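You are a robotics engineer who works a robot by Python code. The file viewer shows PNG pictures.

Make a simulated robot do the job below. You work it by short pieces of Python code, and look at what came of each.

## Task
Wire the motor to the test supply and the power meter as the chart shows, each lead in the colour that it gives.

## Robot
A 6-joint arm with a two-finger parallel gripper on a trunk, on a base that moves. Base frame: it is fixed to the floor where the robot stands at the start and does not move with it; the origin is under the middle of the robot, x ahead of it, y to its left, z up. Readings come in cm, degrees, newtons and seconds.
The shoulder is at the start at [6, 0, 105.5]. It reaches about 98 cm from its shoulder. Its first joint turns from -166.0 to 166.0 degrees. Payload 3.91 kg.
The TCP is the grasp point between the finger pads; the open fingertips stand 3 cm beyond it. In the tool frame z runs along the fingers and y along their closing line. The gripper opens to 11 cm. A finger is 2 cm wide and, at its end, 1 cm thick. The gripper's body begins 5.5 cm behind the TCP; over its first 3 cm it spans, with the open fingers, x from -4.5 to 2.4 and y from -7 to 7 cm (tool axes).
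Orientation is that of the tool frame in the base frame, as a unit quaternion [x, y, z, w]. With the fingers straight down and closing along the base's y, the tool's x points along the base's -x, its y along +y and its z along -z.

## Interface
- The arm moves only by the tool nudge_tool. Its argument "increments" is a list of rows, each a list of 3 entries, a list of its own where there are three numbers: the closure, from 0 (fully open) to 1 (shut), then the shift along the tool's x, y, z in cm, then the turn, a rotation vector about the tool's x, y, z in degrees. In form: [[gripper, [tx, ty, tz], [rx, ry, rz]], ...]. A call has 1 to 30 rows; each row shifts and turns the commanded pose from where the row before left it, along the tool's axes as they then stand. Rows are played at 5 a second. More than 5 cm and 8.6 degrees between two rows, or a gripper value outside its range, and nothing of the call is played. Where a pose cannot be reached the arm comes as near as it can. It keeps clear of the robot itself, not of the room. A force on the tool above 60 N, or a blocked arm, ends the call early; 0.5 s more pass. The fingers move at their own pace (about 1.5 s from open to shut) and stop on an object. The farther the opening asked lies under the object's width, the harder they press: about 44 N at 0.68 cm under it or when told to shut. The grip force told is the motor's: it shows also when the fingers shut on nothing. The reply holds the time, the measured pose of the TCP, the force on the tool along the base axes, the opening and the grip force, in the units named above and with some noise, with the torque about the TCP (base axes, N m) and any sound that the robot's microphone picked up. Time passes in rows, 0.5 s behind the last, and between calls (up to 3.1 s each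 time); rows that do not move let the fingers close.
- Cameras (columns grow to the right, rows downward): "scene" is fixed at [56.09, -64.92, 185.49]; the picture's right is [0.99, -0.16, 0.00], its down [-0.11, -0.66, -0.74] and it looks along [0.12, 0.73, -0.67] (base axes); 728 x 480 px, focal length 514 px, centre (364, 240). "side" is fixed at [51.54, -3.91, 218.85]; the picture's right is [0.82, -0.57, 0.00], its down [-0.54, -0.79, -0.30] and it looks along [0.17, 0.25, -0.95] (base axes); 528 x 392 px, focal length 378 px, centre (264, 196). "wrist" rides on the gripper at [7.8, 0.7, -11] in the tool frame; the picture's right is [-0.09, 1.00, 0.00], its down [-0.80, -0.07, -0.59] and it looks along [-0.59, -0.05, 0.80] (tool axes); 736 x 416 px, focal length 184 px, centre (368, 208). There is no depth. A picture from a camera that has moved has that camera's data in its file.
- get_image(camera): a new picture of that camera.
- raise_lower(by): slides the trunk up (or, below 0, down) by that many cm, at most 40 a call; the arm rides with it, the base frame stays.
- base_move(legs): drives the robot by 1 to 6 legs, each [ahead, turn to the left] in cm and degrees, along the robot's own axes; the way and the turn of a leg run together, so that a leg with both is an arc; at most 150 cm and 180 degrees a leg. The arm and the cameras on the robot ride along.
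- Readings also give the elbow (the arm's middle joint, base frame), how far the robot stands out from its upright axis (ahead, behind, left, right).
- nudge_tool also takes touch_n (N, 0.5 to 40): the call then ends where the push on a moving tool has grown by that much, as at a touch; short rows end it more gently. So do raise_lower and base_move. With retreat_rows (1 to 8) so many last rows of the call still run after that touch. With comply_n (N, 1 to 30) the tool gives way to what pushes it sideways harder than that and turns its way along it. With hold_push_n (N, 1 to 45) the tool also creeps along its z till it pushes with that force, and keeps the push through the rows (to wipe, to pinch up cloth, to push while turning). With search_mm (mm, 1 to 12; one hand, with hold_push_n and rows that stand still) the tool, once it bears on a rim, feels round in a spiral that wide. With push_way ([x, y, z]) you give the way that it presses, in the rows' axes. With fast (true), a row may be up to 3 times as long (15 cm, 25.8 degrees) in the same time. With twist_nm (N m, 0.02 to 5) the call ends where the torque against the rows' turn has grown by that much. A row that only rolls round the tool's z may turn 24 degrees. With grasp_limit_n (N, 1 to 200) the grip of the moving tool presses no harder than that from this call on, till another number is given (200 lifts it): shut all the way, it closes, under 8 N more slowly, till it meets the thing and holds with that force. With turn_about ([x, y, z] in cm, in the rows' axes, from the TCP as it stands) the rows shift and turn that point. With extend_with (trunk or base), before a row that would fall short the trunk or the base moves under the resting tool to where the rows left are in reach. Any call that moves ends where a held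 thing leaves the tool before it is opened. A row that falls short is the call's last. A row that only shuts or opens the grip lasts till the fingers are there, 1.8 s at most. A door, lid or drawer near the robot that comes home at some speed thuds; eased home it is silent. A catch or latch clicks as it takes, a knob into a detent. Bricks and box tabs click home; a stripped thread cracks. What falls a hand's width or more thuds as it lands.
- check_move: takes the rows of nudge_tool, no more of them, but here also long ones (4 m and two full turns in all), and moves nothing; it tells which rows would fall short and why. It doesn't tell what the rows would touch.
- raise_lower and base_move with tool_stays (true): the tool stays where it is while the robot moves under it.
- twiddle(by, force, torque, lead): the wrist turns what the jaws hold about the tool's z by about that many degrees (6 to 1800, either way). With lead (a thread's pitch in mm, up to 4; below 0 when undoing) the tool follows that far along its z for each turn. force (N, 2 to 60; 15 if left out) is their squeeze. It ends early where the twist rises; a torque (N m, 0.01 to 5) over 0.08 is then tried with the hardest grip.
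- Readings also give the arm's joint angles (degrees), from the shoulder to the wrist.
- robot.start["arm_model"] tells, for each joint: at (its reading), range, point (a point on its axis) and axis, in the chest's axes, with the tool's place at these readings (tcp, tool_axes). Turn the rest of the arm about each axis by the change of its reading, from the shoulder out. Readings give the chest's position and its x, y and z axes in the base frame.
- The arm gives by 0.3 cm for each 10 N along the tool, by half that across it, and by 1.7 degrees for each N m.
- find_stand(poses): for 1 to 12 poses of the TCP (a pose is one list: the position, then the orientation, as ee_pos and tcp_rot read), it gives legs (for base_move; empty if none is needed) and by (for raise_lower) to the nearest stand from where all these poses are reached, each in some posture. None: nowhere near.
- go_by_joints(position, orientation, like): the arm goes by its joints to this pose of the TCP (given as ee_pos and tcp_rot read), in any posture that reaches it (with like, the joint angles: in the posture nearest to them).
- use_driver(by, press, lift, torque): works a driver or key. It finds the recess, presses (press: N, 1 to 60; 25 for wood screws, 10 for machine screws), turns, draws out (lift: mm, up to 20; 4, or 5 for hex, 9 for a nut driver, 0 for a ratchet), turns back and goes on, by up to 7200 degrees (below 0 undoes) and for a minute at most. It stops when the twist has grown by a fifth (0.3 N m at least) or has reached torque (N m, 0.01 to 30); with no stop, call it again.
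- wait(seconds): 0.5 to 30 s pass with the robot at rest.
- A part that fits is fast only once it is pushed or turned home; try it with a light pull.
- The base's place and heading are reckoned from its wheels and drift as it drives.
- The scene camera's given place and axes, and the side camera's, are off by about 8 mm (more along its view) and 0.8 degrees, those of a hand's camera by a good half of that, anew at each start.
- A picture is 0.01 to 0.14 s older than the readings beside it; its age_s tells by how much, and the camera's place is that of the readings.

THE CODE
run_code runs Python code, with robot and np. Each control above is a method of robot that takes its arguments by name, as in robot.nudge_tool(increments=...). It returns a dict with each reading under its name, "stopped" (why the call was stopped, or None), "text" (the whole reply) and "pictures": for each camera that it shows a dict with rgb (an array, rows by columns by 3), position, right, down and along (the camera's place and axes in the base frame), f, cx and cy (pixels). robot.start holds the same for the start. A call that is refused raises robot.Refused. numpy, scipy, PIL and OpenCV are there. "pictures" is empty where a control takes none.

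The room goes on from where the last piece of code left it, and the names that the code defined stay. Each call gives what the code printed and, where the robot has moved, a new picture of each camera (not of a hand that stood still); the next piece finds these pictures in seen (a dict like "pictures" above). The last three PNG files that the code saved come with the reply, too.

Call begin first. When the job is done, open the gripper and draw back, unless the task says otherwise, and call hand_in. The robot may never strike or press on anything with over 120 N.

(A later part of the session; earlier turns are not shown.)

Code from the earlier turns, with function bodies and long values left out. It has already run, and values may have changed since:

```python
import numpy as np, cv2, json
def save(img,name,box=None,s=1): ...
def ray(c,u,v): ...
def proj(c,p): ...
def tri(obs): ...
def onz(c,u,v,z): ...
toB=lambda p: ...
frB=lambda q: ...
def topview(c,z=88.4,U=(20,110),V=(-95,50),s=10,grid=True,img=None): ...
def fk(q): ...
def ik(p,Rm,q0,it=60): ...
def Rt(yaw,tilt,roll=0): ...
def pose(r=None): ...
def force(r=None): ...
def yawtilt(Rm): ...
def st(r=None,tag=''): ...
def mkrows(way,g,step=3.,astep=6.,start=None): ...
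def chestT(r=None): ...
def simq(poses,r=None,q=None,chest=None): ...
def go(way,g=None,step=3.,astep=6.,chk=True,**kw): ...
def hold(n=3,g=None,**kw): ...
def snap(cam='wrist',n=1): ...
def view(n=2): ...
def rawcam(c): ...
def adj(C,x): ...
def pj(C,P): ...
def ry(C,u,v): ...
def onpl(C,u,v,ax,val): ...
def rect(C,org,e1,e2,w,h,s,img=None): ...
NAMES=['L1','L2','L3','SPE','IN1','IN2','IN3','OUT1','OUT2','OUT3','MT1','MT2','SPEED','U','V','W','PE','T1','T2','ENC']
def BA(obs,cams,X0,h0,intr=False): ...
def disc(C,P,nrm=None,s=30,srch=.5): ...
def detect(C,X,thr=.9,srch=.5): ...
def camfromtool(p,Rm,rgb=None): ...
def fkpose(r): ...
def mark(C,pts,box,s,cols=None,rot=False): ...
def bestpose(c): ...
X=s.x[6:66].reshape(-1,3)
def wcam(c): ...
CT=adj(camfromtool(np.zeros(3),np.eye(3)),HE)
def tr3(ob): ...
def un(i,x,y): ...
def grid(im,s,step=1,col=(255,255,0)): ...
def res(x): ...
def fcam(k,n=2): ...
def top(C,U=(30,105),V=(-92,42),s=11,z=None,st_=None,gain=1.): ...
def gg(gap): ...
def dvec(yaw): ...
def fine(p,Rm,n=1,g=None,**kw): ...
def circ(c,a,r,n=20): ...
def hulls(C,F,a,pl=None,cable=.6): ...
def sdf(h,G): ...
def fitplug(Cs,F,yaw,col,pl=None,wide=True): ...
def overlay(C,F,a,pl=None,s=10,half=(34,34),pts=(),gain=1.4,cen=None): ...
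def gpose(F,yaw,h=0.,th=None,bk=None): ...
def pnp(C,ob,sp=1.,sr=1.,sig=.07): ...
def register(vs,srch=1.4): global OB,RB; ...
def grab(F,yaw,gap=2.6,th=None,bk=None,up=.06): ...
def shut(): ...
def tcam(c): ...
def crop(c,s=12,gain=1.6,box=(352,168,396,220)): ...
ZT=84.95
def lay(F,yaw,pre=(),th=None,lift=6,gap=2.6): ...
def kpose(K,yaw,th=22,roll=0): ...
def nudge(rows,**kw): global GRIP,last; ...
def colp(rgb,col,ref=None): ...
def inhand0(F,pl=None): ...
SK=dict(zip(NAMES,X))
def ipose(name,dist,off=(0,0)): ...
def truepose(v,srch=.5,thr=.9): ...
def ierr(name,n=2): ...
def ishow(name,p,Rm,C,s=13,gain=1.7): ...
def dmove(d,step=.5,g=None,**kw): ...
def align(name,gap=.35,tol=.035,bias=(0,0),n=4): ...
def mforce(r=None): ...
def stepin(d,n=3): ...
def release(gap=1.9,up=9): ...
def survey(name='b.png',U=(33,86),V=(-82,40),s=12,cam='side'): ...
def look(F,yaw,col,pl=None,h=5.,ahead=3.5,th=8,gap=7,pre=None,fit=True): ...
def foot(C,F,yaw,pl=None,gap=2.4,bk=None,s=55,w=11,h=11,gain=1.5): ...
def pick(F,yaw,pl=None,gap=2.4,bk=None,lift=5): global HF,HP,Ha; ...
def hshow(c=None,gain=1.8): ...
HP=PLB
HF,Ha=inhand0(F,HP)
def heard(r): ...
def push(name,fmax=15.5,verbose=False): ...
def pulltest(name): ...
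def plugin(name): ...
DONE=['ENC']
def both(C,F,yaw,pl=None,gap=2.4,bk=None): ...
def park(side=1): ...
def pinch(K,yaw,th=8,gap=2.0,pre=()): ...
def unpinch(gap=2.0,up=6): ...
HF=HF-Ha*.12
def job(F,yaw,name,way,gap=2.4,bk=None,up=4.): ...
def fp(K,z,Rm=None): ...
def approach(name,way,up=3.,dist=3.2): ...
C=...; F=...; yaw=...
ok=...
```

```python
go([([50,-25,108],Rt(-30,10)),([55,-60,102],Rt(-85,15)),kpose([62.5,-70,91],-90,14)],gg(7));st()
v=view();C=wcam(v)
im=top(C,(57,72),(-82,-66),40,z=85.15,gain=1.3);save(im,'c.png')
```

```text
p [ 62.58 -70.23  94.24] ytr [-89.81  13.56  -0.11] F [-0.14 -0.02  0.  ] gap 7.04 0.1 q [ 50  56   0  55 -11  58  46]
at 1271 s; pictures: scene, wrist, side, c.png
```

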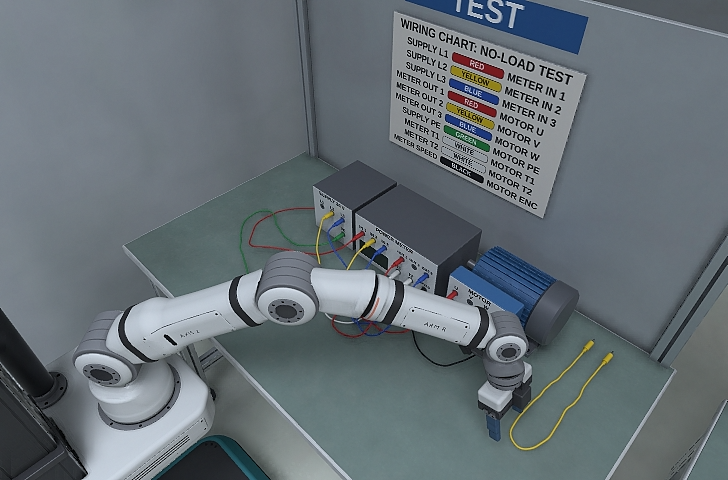

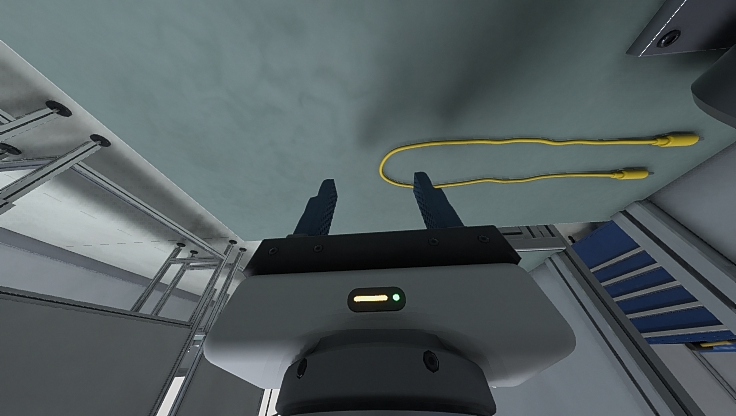

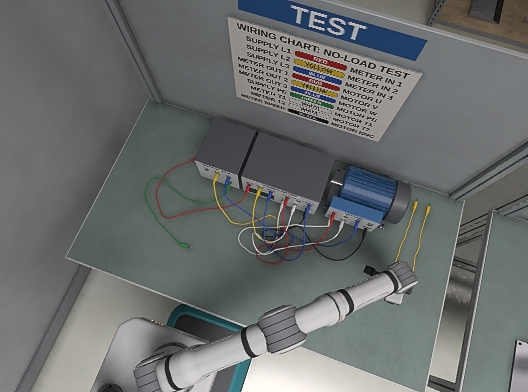

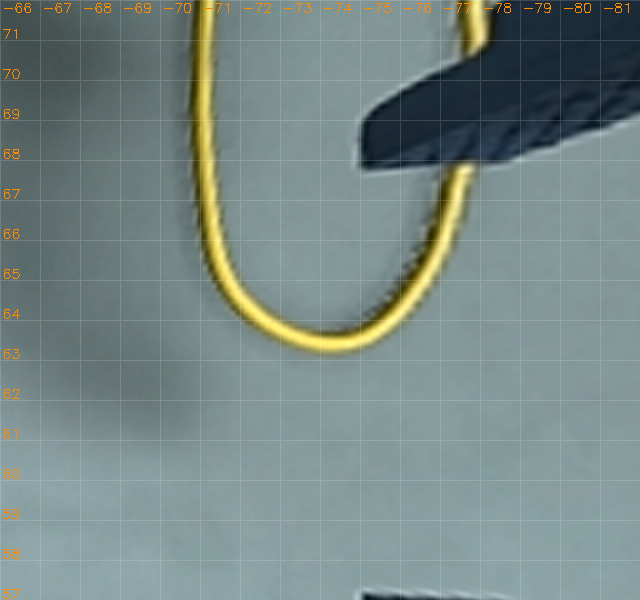

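```python
ok=pinch([63.55,-73.8],-90,th=14,gap=2.4)
if ok:
    z=ZT+1.2
    r=go([kpose([63,-73.8,z],-90,14),kpose([54,-73.8,z],-90,14),kpose([47.5,-71,z],-100,14)],step=.6,touch_n=6)
    im0=top(fcam('scene'),(35,100),(-90,-35),10)
    r=go([kpose([43,-63,z],-118,14),kpose([41,-50,z],-138,14)],step=.6,touch_n=6);st()
    im1=top(fcam('scene'),(35,100),(-90,-35),10);save(np.hstack([im0,im1]),'b.png')
```

```text
>> stopped in row 11: touch F [ 0.02 -0.14  0.4 ]
corner [ 63.43 -73.72  84.93]
gap 0.25 44.1
 p [ 40.87 -50.12  89.43] ytr [-137.67   13.96    0.  ] F [ 0.63  0.53 -0.3 ] gap 0.23 44.0 q [ 51  29   0 120 -26  34 109]
at 1296 s; pictures: scene, wrist, side, b.png
```

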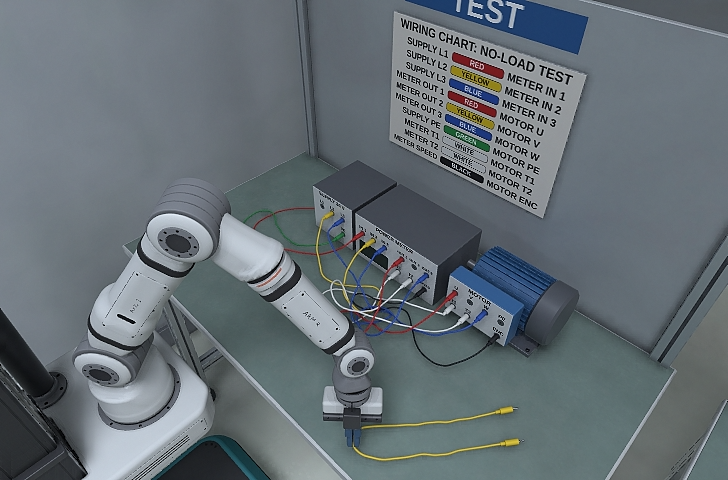

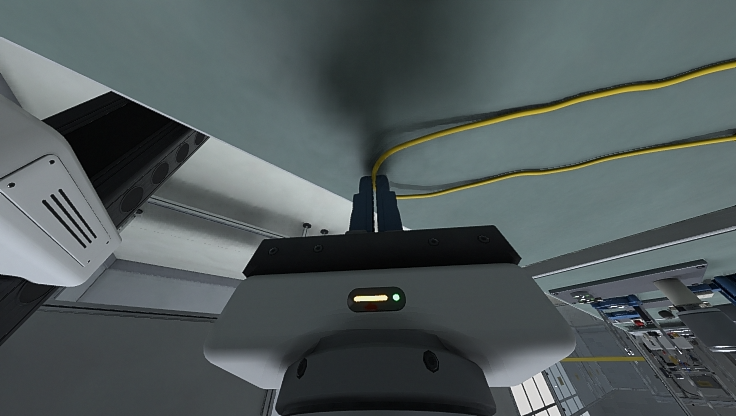

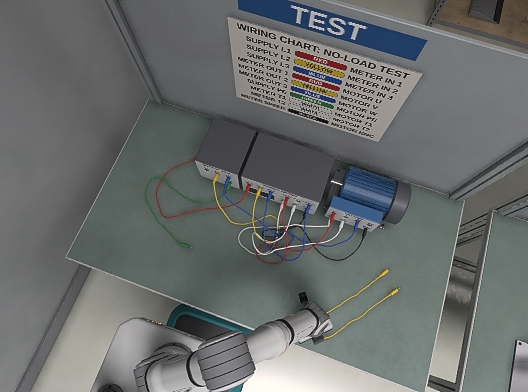

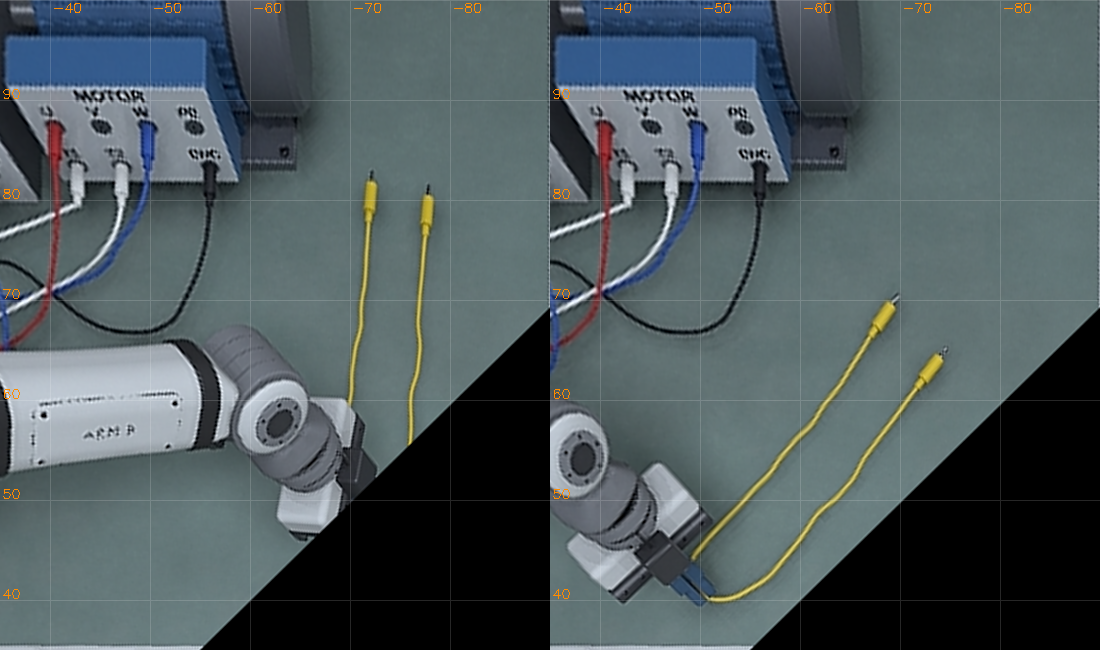

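```python
go([kpose([43.5,-39,z],-152,14),kpose([43.5,-38.5,ZT+.35],-152,14)],step=.6,touch_n=6);unpinch(gap=2.4)
go([([48,-40,104],Rt(-100,10))]);robot.wait(seconds=2)
go([kpose([58,-60,95],-60,10)],gg(9));v=view();C=wcam(v);save(top(C,(42,78),(-80,-40),20,gain=1.3),'b.png')
```

```text
at 1311 s; pictures: scene, wrist, side, b.png
```

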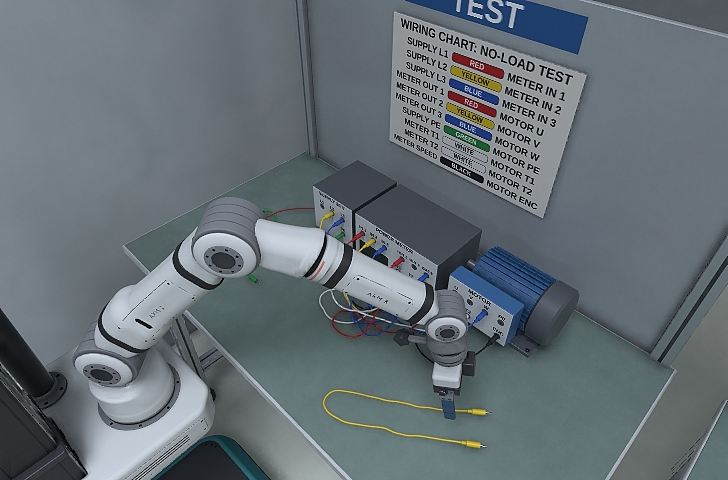

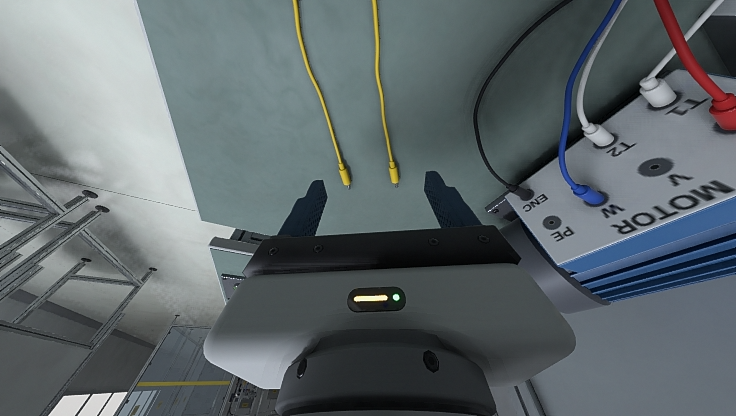

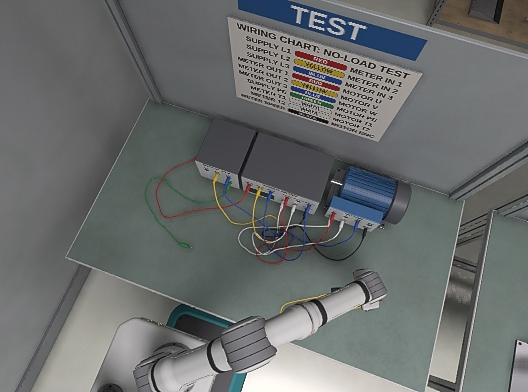

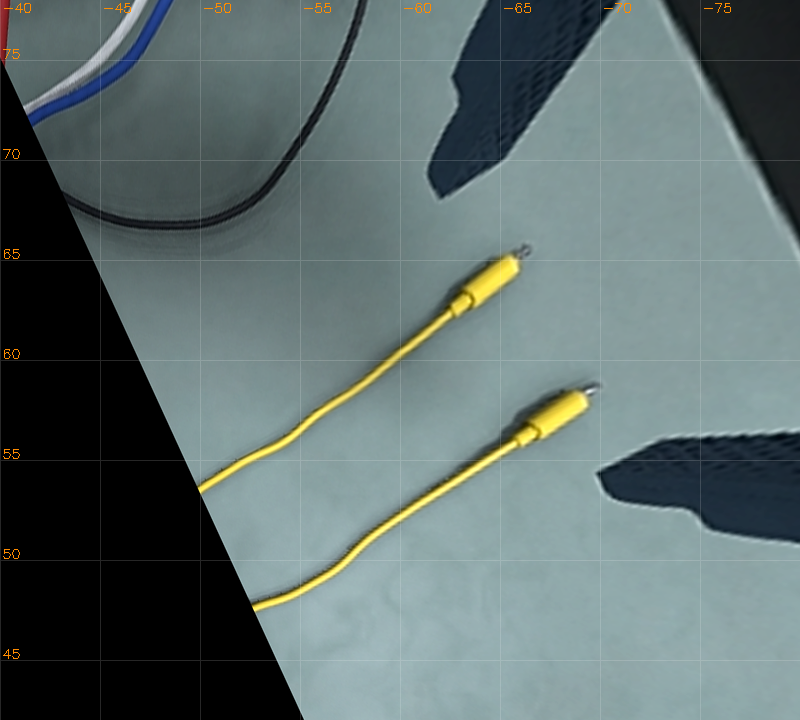

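```python
F,yaw,C=look([64.7,-65.5],-53,'yellow',ahead=-1,th=15,h=6);save(both(C,F,yaw),'c.png',None,.6)
ok=job(F,yaw,'OUT2',[([62,-58,98],Rt(-40,22)),([62,-45,103],Rt(-10,22)),([64,-34,103],Rt(0,22)),([70,-32,102],Rt(0,22))],up=3)
if ok:
    park();survey(cam='side',V=(-90,15),U=(33,86),s=12)
```

```text
plug [ 64.63 -65.39  85.5 ] -51.5 0.104
   >> stopped in row 11: touch F [ 0.25 -0.68  1.  ]
corner z 84.96 along -2.43 side 0.10
 p [ 63.08 -63.27  88.14] ytr [-51.43  22.    -0.11] F [0.48 0.14 1.5 ] gap 0.99 44.0 q [48 48  0 84 -4 26  8]  
  carried; F [-0.17  0.17 -0.18]
  pnp 3 0.01 shift [0.03 0.05 0.18]
  tip-socket [-1.16 -0.03 -0.02] face gap 2.56 axis yaw -0.0 pitch -0.1 F [-0.35  0.88 -0.4 ]
  pnp 2 0.01 shift [-0.02  0.03  0.12]
  tip-socket [-0.31  0.03  0.04] face gap 1.71 axis yaw 0.0 pitch -0.2 F [-0.73  1.03 -0.3 ]
  pnp 2 0.01 shift [-0.07  0.03 -0.02]
  tip-socket [-0.4   0.02 -0.03] face gap 1.80 axis yaw -0.0 pitch -0.1 F [-0.3 -0.4 -1.2]
  pnp 2 0.01 shift [-0.07  0.03 -0.03]
  tip-socket [-0.41  0.02 -0.03] face gap 1.81 axis yaw -0.0 pitch -0.1 F [-0.88 -0.35 -0.2 ]
   >> stopped in row 7: touch F [-0.53 -0.73 -0.6 ]
   >> heard: snap F [-7.8  -0.48 -1.  ]
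  U [76.   76.01 76.02 76.07 76.34 76.41 76.48 76.61 76.66 76.71 76.84 77.09 77.14 77.18 77.18 77.19]
  Fu [ -1.  -2.  -3.  -4.  -3.  -4.  -6.  -7.  -9. -10.  -8.  -8.  -8. -10. -13. -16.] lat max [2.01 3.09]
  pnp 2 0.01 shift [-0.05 -0.05 -0.01]
  tip-socket [ 1.13 -0.05 -0.01] face gap 0.27 axis yaw -0.0 pitch -1.1 F [-16.32   1.94   0.8 ]
  snap True gap 0.27
  pull 3.0 N moved -0.05
DONE OUT2
at 1380 s; pictures: scene, wrist, side, c.png, a.png, b.png
```

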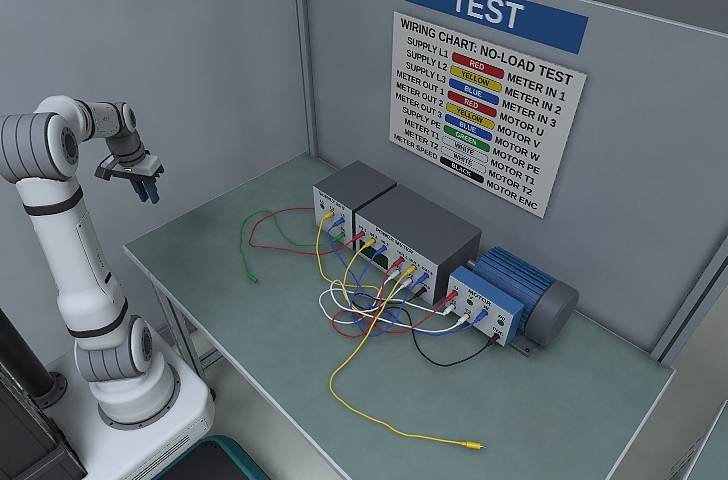

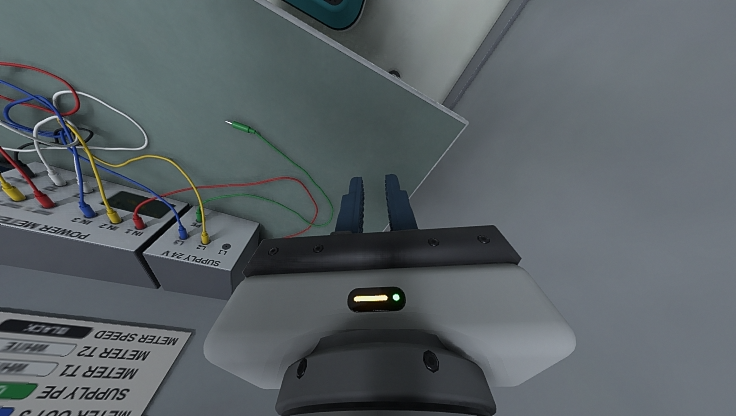

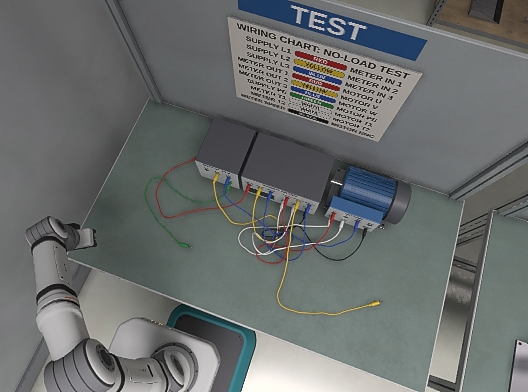

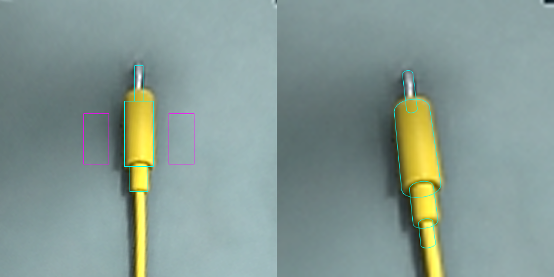

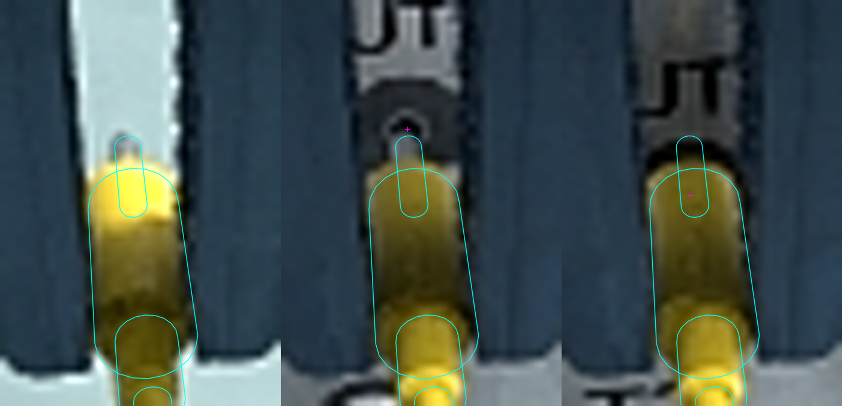

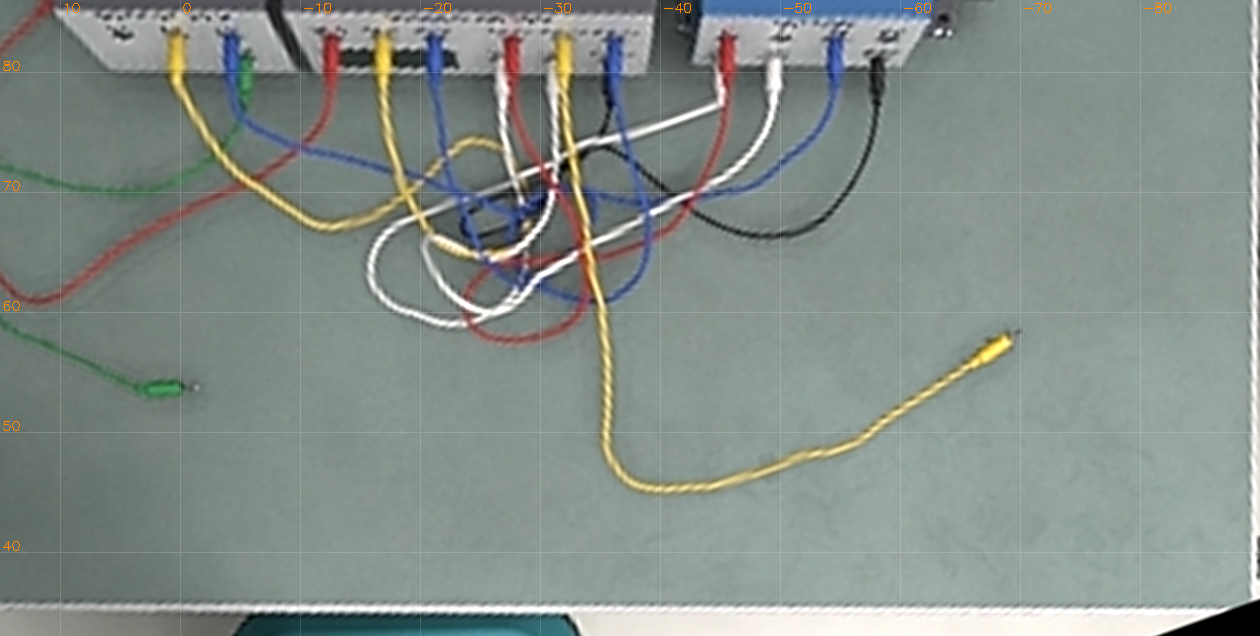

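```python
def truepose(v,srch=.4,thr=.9):
    C=wcam(v);ob=detect(C,X,thr=thr,srch=srch);ob=[o for o in ob if NAMES[o[0]] not in DONE]
    if len(ob)<1:print('  no free socket seen');return bestpose(v)+(C,)
    C2,e=pnp(C,ob,.08,.06)
    Rm=C2['R']@CT['R'].T;p=C2['o']-Rm@CT['o'];print('  pnp',[NAMES[o[0]] for o in ob],round(e,2),'shift',p-pose(v['r'])[0])
    return p,Rm,C2
F,yaw,C=look([57.7,-69],-58,'yellow',ahead=-1,th=15,h=6,pre=[([50,-20,108],Rt(-20,8)),([52,-55,104],Rt(-55,12))]);save(both(C,F,yaw),'c.png',None,.6)
ok=pick(F,yaw)
if ok:
    im0=hshow();im1=approach('V',[([58,-61,98],Rt(-40,22)),([63,-52,102],Rt(-10,22)),([70,-49,102.5],Rt(0,22))],3);save(np.hstack([im0,im1]),'a.png')
```

```text
plug [ 57.83 -68.88  85.5 ] -56.1 0.099
   >> stopped in row 13: touch F [ 0.46 -0.22  0.6 ]
corner z 84.98 along -2.52 side -0.04
 p [ 56.25 -66.68  88.14] ytr [-55.68  22.    -0.11] F [0.12 0.16 1.8 ] gap 1.0 44.1 q [54 46  0 88 -3 24  5]  
  carried; F [-0.35  0.25  0.05]
  pnp ['PE'] 0.0 shift [-0.03  0.01  0.12]
  tip-socket [-0.83 -0.14  0.12] face gap 2.23 axis yaw -0.1 pitch -0.1 F [-0.47 -0.64  0.1 ]
  pnp ['PE'] 0.0 shift [-0.05 -0.04  0.11]
  tip-socket [-0.4  -0.03 -0.06] face gap 1.80 axis yaw -0.2 pitch -0.1 F [ 0.3 -0.1  0.1]
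  pnp ['PE'] 0.0 shift [-0.01 -0.01  0.1 ]
  tip-socket [-0.3   0.03 -0.  ] face gap 1.70 axis yaw -0.1 pitch -0.1 F [-0.62 -0.17  0.3 ]
at 1417 s; pictures: scene, wrist, side, c.png, a.png
```

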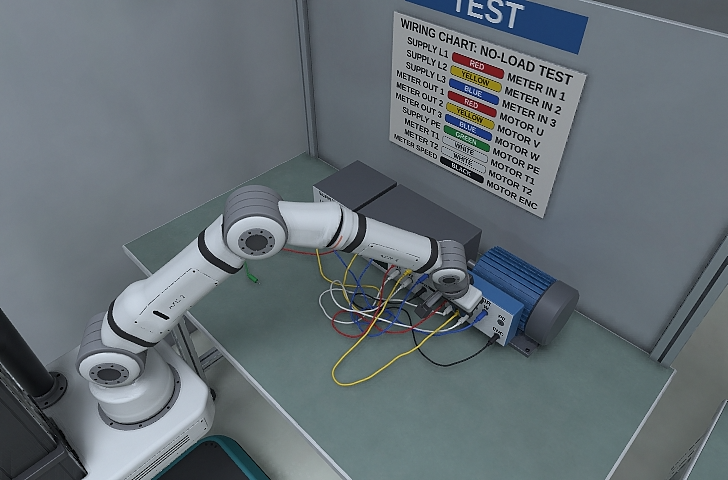

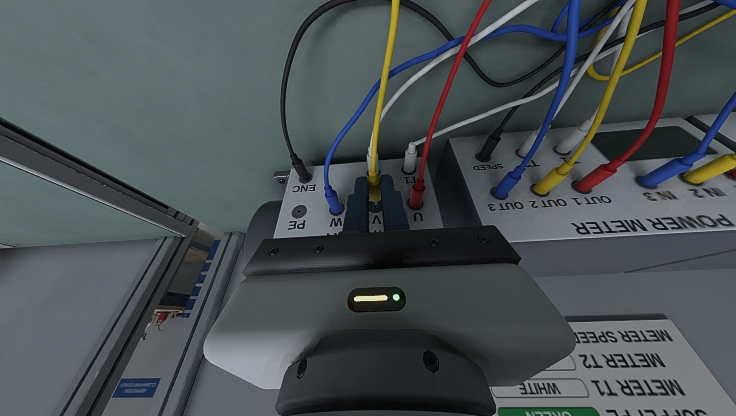

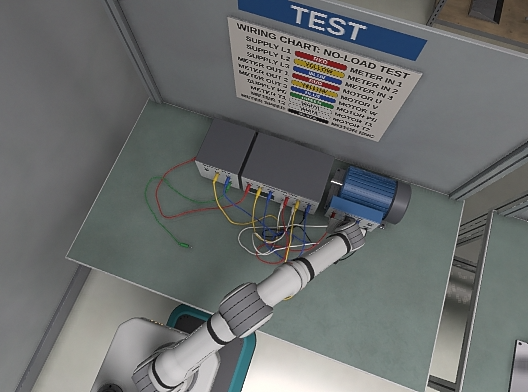

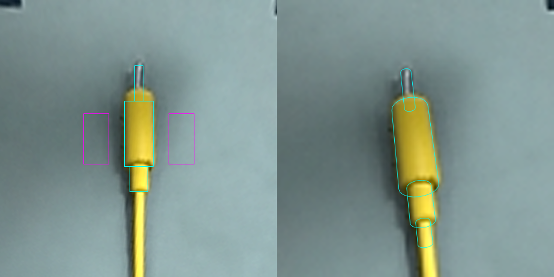

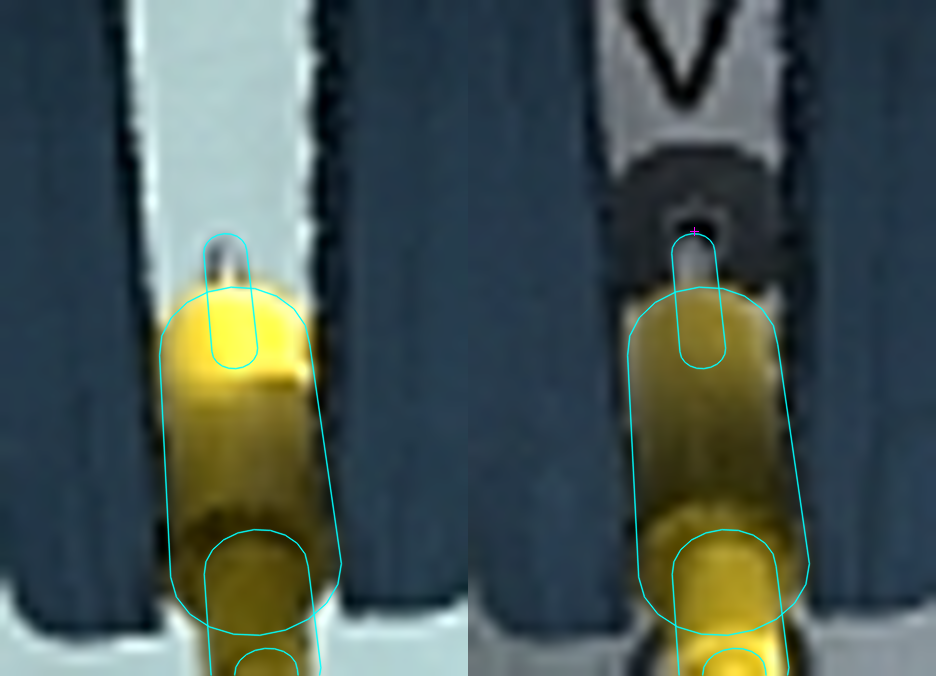

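```python
ok,im=plugin('V')
if ok:
    go([([60,-35,108],Rt(-10,12)),kpose([62,4,102],0,5)],gg(11));v=view();C=wcam(v);save(top(C,(48,92),(-20,34),17,gain=1.4),'b.png')
    F,yaw,C=look([53.7,0],-88,'green',ahead=1,th=10,h=6);save(both(C,F,yaw),'c.png',None,.7)
```

```text
>> stopped in row 12: touch F [ 0.33 -1.24 -0.4 ]
   >> heard: snap F [-8.73 -0.91  1.  ]
  U [76.18 76.16 76.16 76.41 76.55 76.58 76.65 76.64 76.89 76.99 77.03 77.06 77.16 77.17]
  Fu [ -4.  -2.  -3.  -4.  -6.  -7.  -8.  -9.  -8.  -8.  -8.  -8. -14. -17.] lat max [2.48 1.35]
  pnp ['PE'] 0.0 shift [-0.01  0.01  0.01]
  tip-socket [ 1.31 -0.06 -0.03] face gap 0.09 axis yaw -0.1 pitch -1.1 F [-16.63   0.68  -0.8 ]
  snap True gap 0.09
  pull 2.6 N moved -0.16
DONE V
plug [53.74 -0.26 85.5 ] -88.5 0.149
at 1453 s; pictures: scene, wrist, side, b.png, c.png
```

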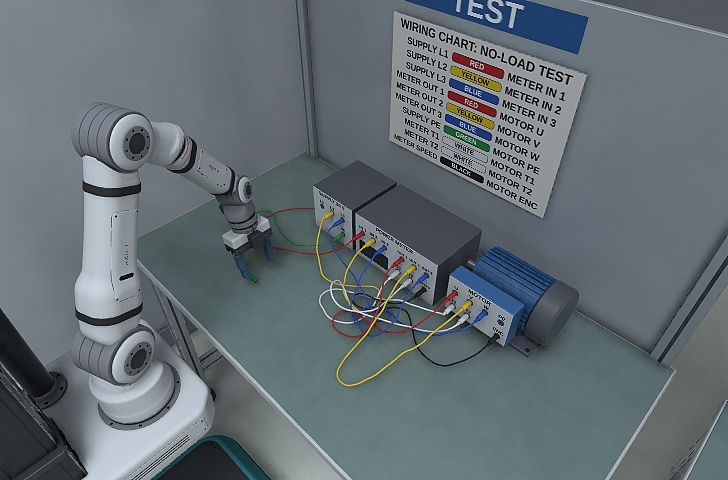

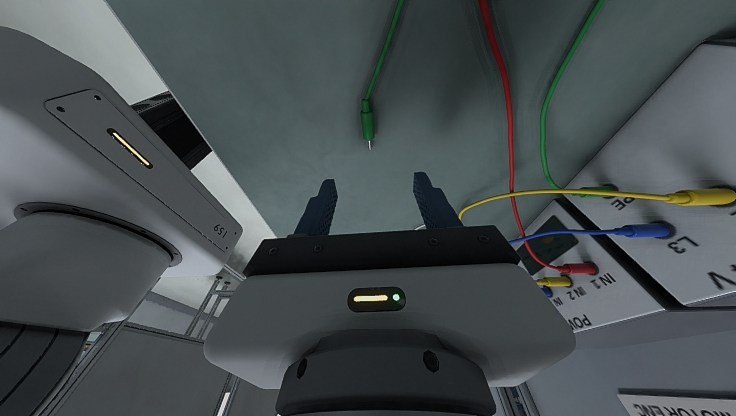

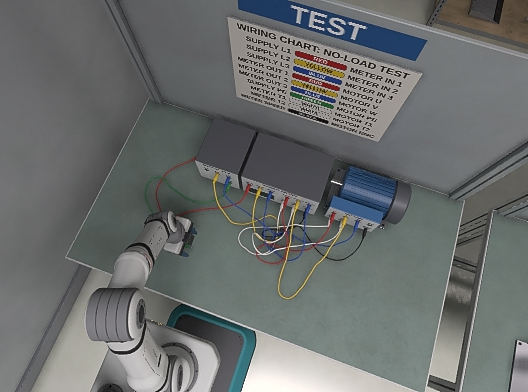

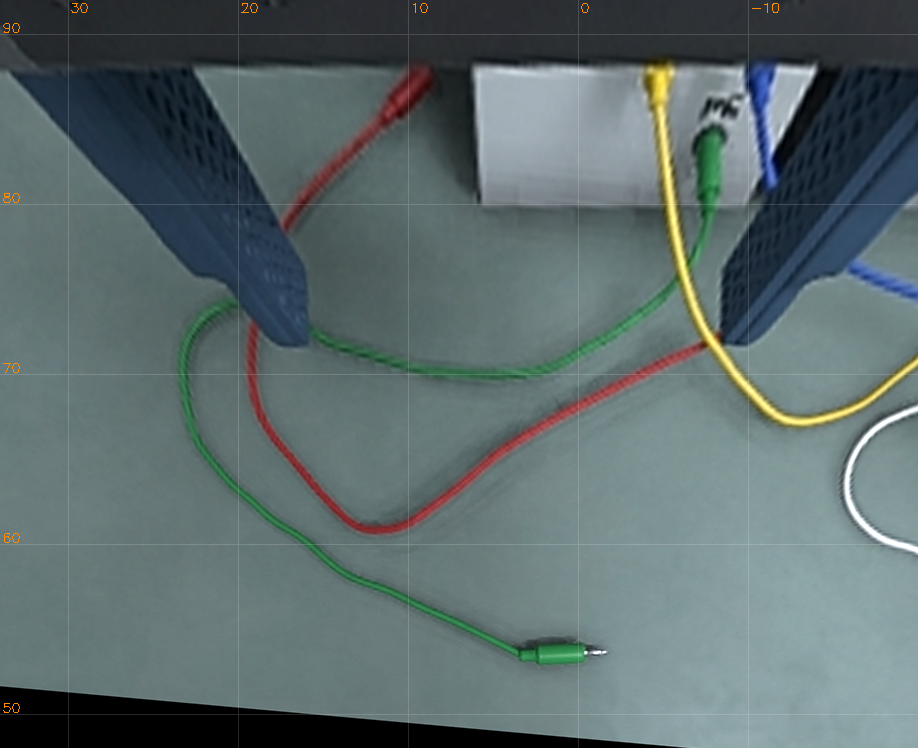

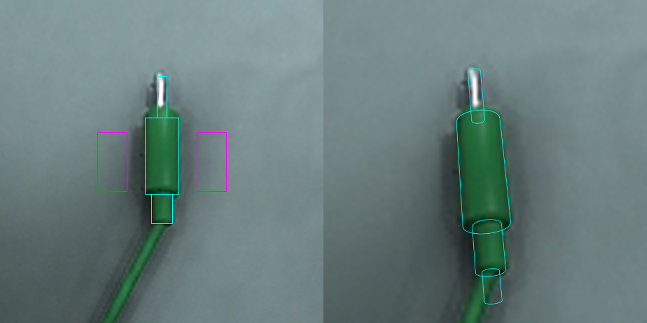

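```python
def hole(C,name):
    "centre of the target socket's dark hole as seen through the finger gap"
    im,PP=rect(C,SK[name],[0,-1,0],[0,0,1],1.2,1.2,60);g=cv2.GaussianBlur(im.astype(np.float32).mean(2),(0,0),5)
    y,x=np.unravel_index(g[15:-15,15:-15].argmin(),(42,42));return PP[y+15,x+15]-SK[name]
ok=pick(F,yaw)
if ok:
    im0=hshow()
    r=go([([55,-2,100],Rt(-85,22)),([56,-14,107],Rt(-70,22)),([59,-32,108],Rt(-50,22))],step=1,astep=4,touch_n=5);st()
    ims=[top(fcam('side'),(45,92),(-62,30),12,gain=1.25)]
    r=go([([65,-50,106],Rt(-25,22))],step=1,astep=4,touch_n=5);hold(3);st();print(mforce())
    ims+=[top(fcam('side'),(45,92),(-62,30),12,gain=1.25)];save(np.vstack(ims),'b.png')
```

```text
>> stopped in row 13: touch F [ 0.09 -0.56  0.7 ]
corner z 84.96 along -2.64 side 0.31
 p [54.    2.58 88.11] ytr [-88.55  21.7   -0.27] F [0.01 0.86 1.3 ] gap 1.03 43.8 q [-29  30   0 122 -28  43 142]  
 p [ 59.16 -32.13 108.01] ytr [-50.32  21.7    0.11] F [-0.06  0.42 -0.8 ] gap 1.03 43.6 q [ 21   7   0 117 -17  38  42]  
 p [ 64.76 -49.75 106.05] ytr [-24.67  22.45  -0.32] F [ 0.23 -0.54 -0.7 ] gap 1.03 44.0 q [ 40  25   0  94   8  39 -20]  
[ 0.28  0.31 -0.55]
at 1489 s; pictures: scene, wrist, side, b.png
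```

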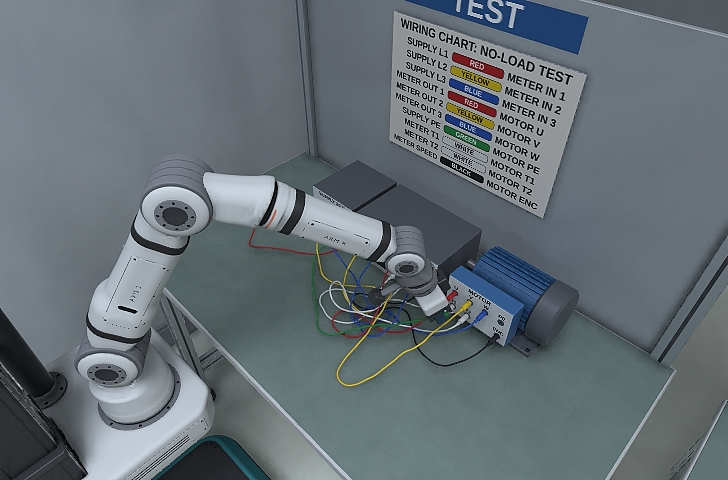

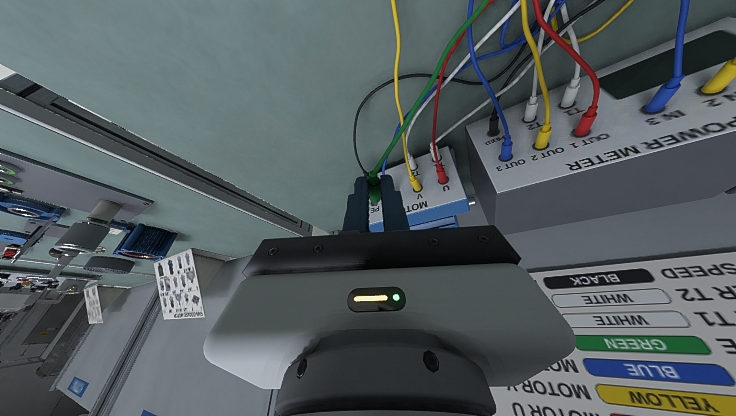

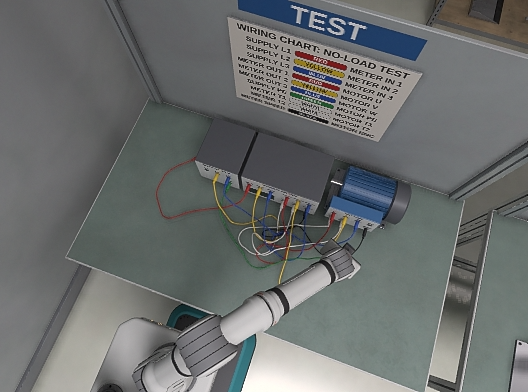

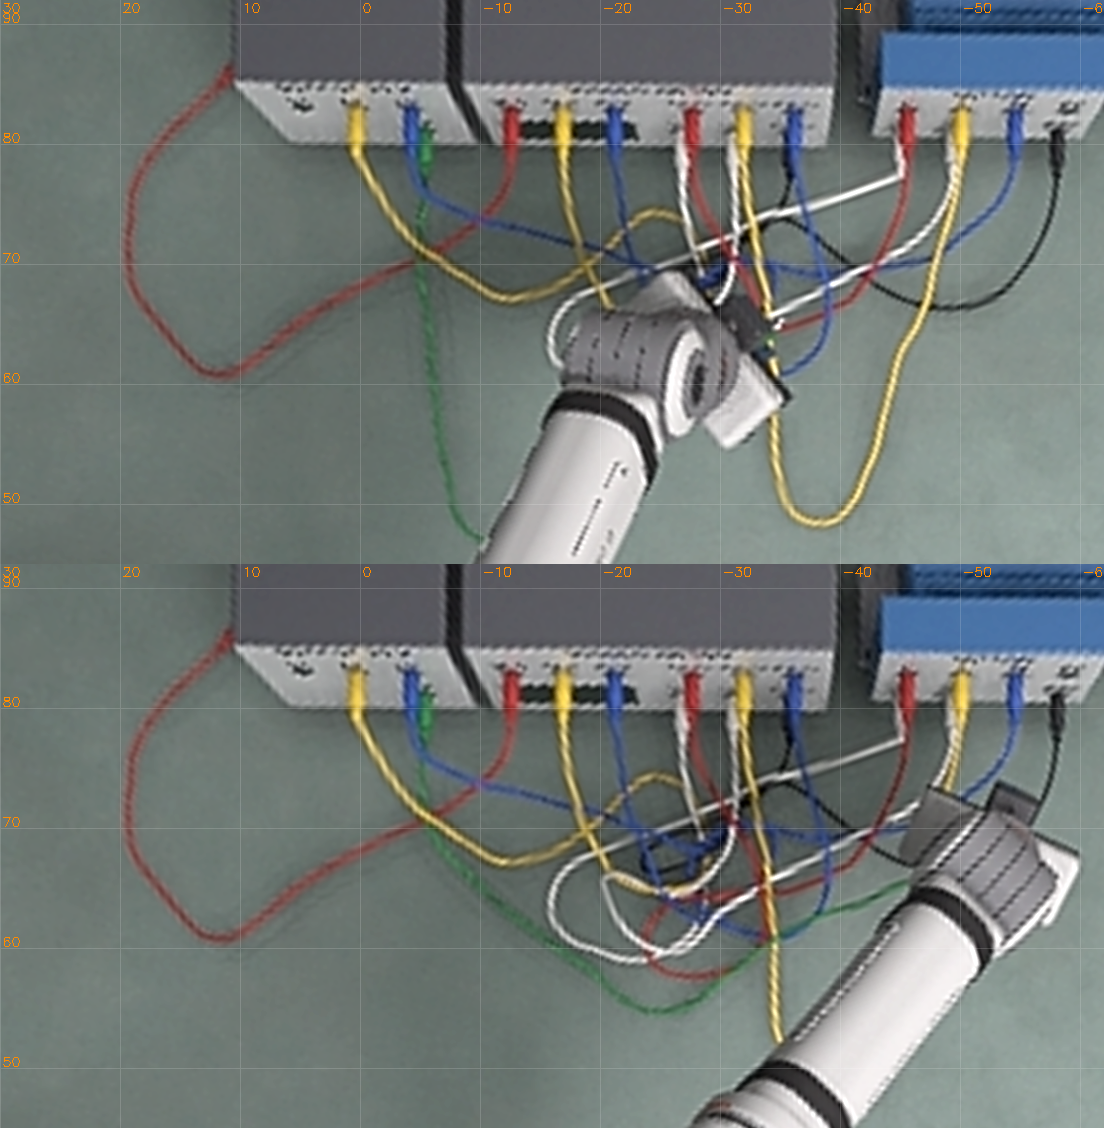

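```python
def align2(name,gap=.75,tol=.05,n=5):
    for i in range(n):
        v=view(3);p,Rm=bestpose(v);C=wcam(v);h=hole(C,name)
        e=p+Rm@(HF+Ha*HP['pin'])-(SK[name]+h);print('  hole off',h,'tip-hole',e)
        d=np.array([-gap,0,0])-e
        if np.hypot(d[1],d[2])<tol and abs(d[0])<.2:break
        dmove(d)
    return overlay(C,p+Rm@HF,Rm@Ha,HP,half=(18,26),s=13,gain=1.9,pts=[SK[name]+h],cen=p+Rm@(HF+Ha*.2))
r=go([([70,-57,103],Rt(0,22)),ipose('PE',3.4,(0,3))],step=1,astep=4,touch_n=5);print(mforce(hold(3)))
go([ipose('PE',2.5)],step=.7,touch_n=6);print(mforce(hold(3)))
im1=align2('PE');save(np.hstack([im0,im1]),'a.png')
```

```text
[-0.22  0.24 -0.24]
[-0.24  0.28 -0.31]
  hole off [ 0.   -0.02 -0.06] tip-hole [-1.23  0.06  0.13]
  hole off [ 0.   -0.01 -0.12] tip-hole [-0.75 -0.03  0.09]
  hole off [ 0.   -0.01 -0.06] tip-hole [-0.64 -0.03 -0.11]
  hole off [ 0.   -0.06 -0.06] tip-hole [-0.83  0.05 -0.05]
  hole off [ 0.    0.02 -0.09] tip-hole [-0.76  0.01  0.1 ]
at 1503 s; pictures: scene, wrist, side, a.png
```

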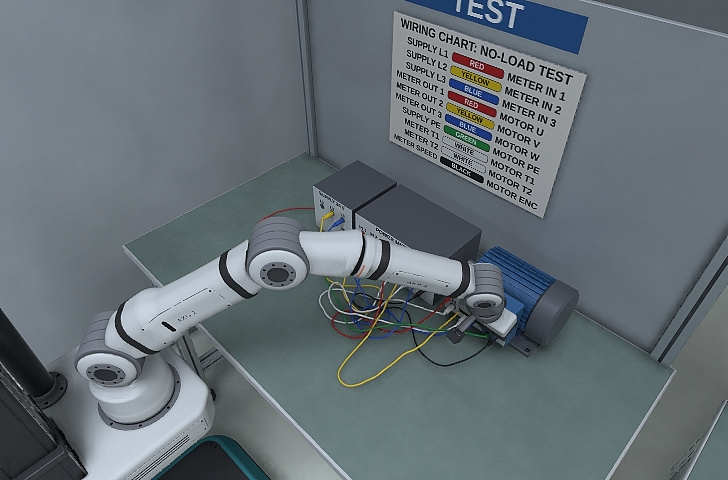

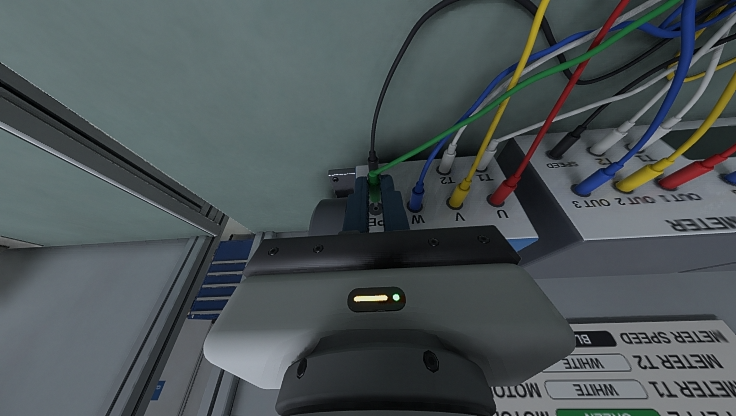

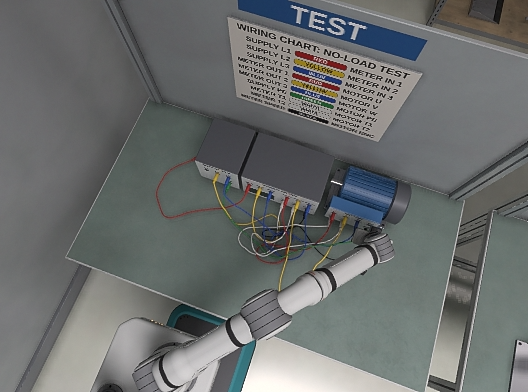

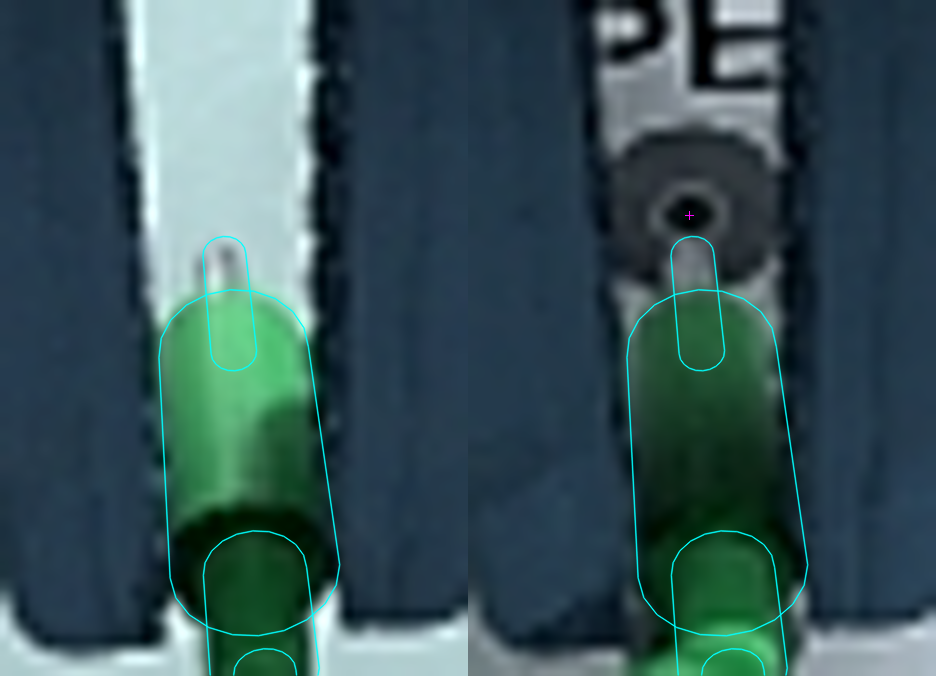

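```python
def chk(name):
    v=view(3);p,Rm=bestpose(v);C=wcam(v);h=hole(C,name);e=p+Rm@(HF+Ha*HP['pin'])-(SK[name]+h);print('tip-hole',e);return e
e=chk('PE');dmove([-.35-e[0],-e[1]*.6,-e[2]*.6])
ok,im=plugin('PE');save(im,'a.png',None,.6)
if ok:
    go([([62,-45,108],Rt(0,12)),([60,-5,108],Rt(-10,12)),kpose([68,14,100],-30,15),kpose([79,17,93],-42,15)],gg(7));v=view();C=wcam(v);save(top(C,(62,96),(0,34),24,gain=1.5,z=85.3),'b.png')
```

```text
tip-hole [-0.69  0.    0.03]
   >> stopped in row 10: touch F [-0.55  1.27  1.2 ]
   >> heard: snap F [-8.44 -0.    1.4 ]
  U [75.8  75.86 75.88 75.91 76.16 76.19 76.28 76.34 76.41 76.46 76.8  76.82 76.88 76.92 76.89 76.89 76.91]
  Fu [ -1.  -2.  -3.  -3.  -3.  -4.  -6.  -8.  -9. -11.  -7.  -8.  -8. -10. -14. -14. -17.] lat max [1.59 2.59]
  no free socket seen
  tip-socket [ 1.23 -0.01 -0.06] face gap 0.17 axis yaw 0.1 pitch -1.1 F [-17.7    1.59   1.3 ]
  snap True gap 0.17
  pull 4.8 N moved -0.08
DONE PE
at 1546 s; pictures: scene, wrist, side, a.png, b.png
```

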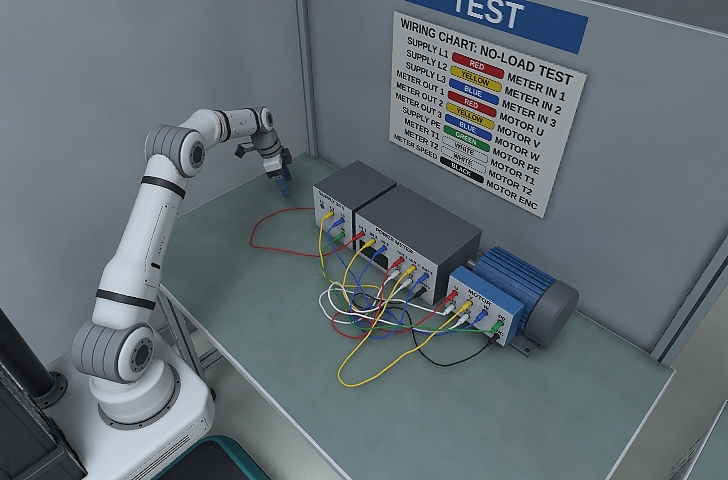

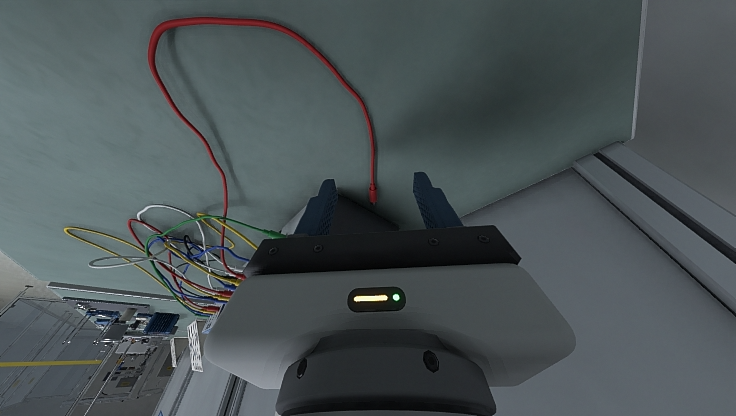

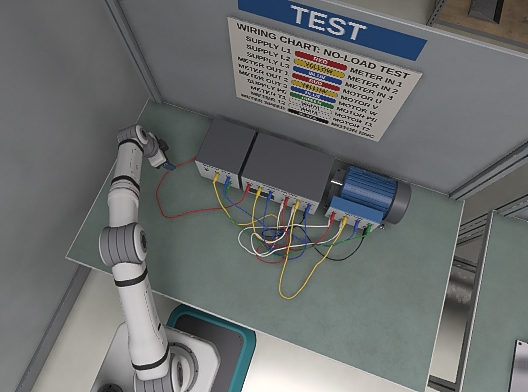

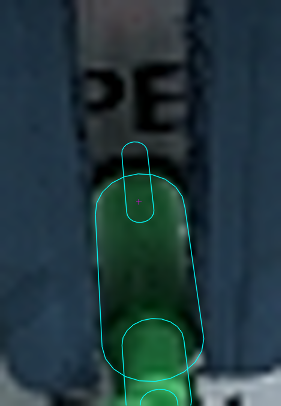

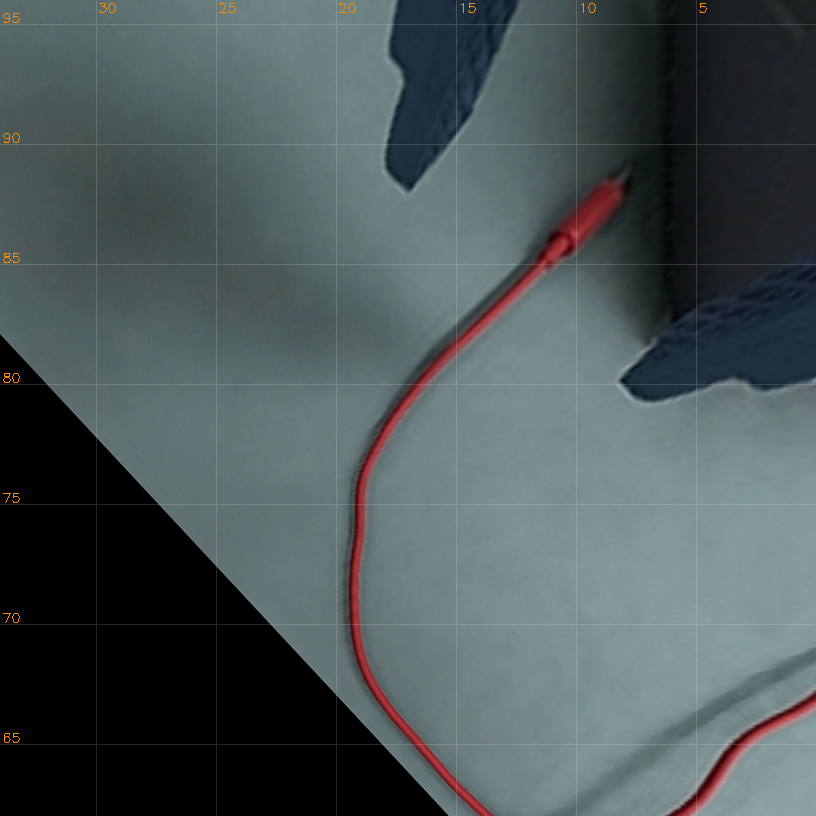

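```python
ok=pinch([80.7,15.9],-42,th=14,gap=2.2)
if ok:
    go([kpose([80,16.5,ZT+1.5],-42,14),kpose([70,22,ZT+1.5],-35,14),kpose([69.5,22.3,ZT+.35],-35,14)],step=.7,touch_n=6);unpinch(up=7)
    hold(2,gg(8));robot.wait(seconds=3)
    go([kpose([74,19,93],-35,10)]);v=view();C=wcam(v);save(top(C,(58,92),(0,36),22,gain=1.5),'b.png')
```

```text
>> stopped in row 13: touch F [ 0.83 -0.73  1.1 ]
corner [80.52 15.96 84.98]
gap 0.23 44.5
at 1569 s; pictures: scene, wrist, side, b.png
```

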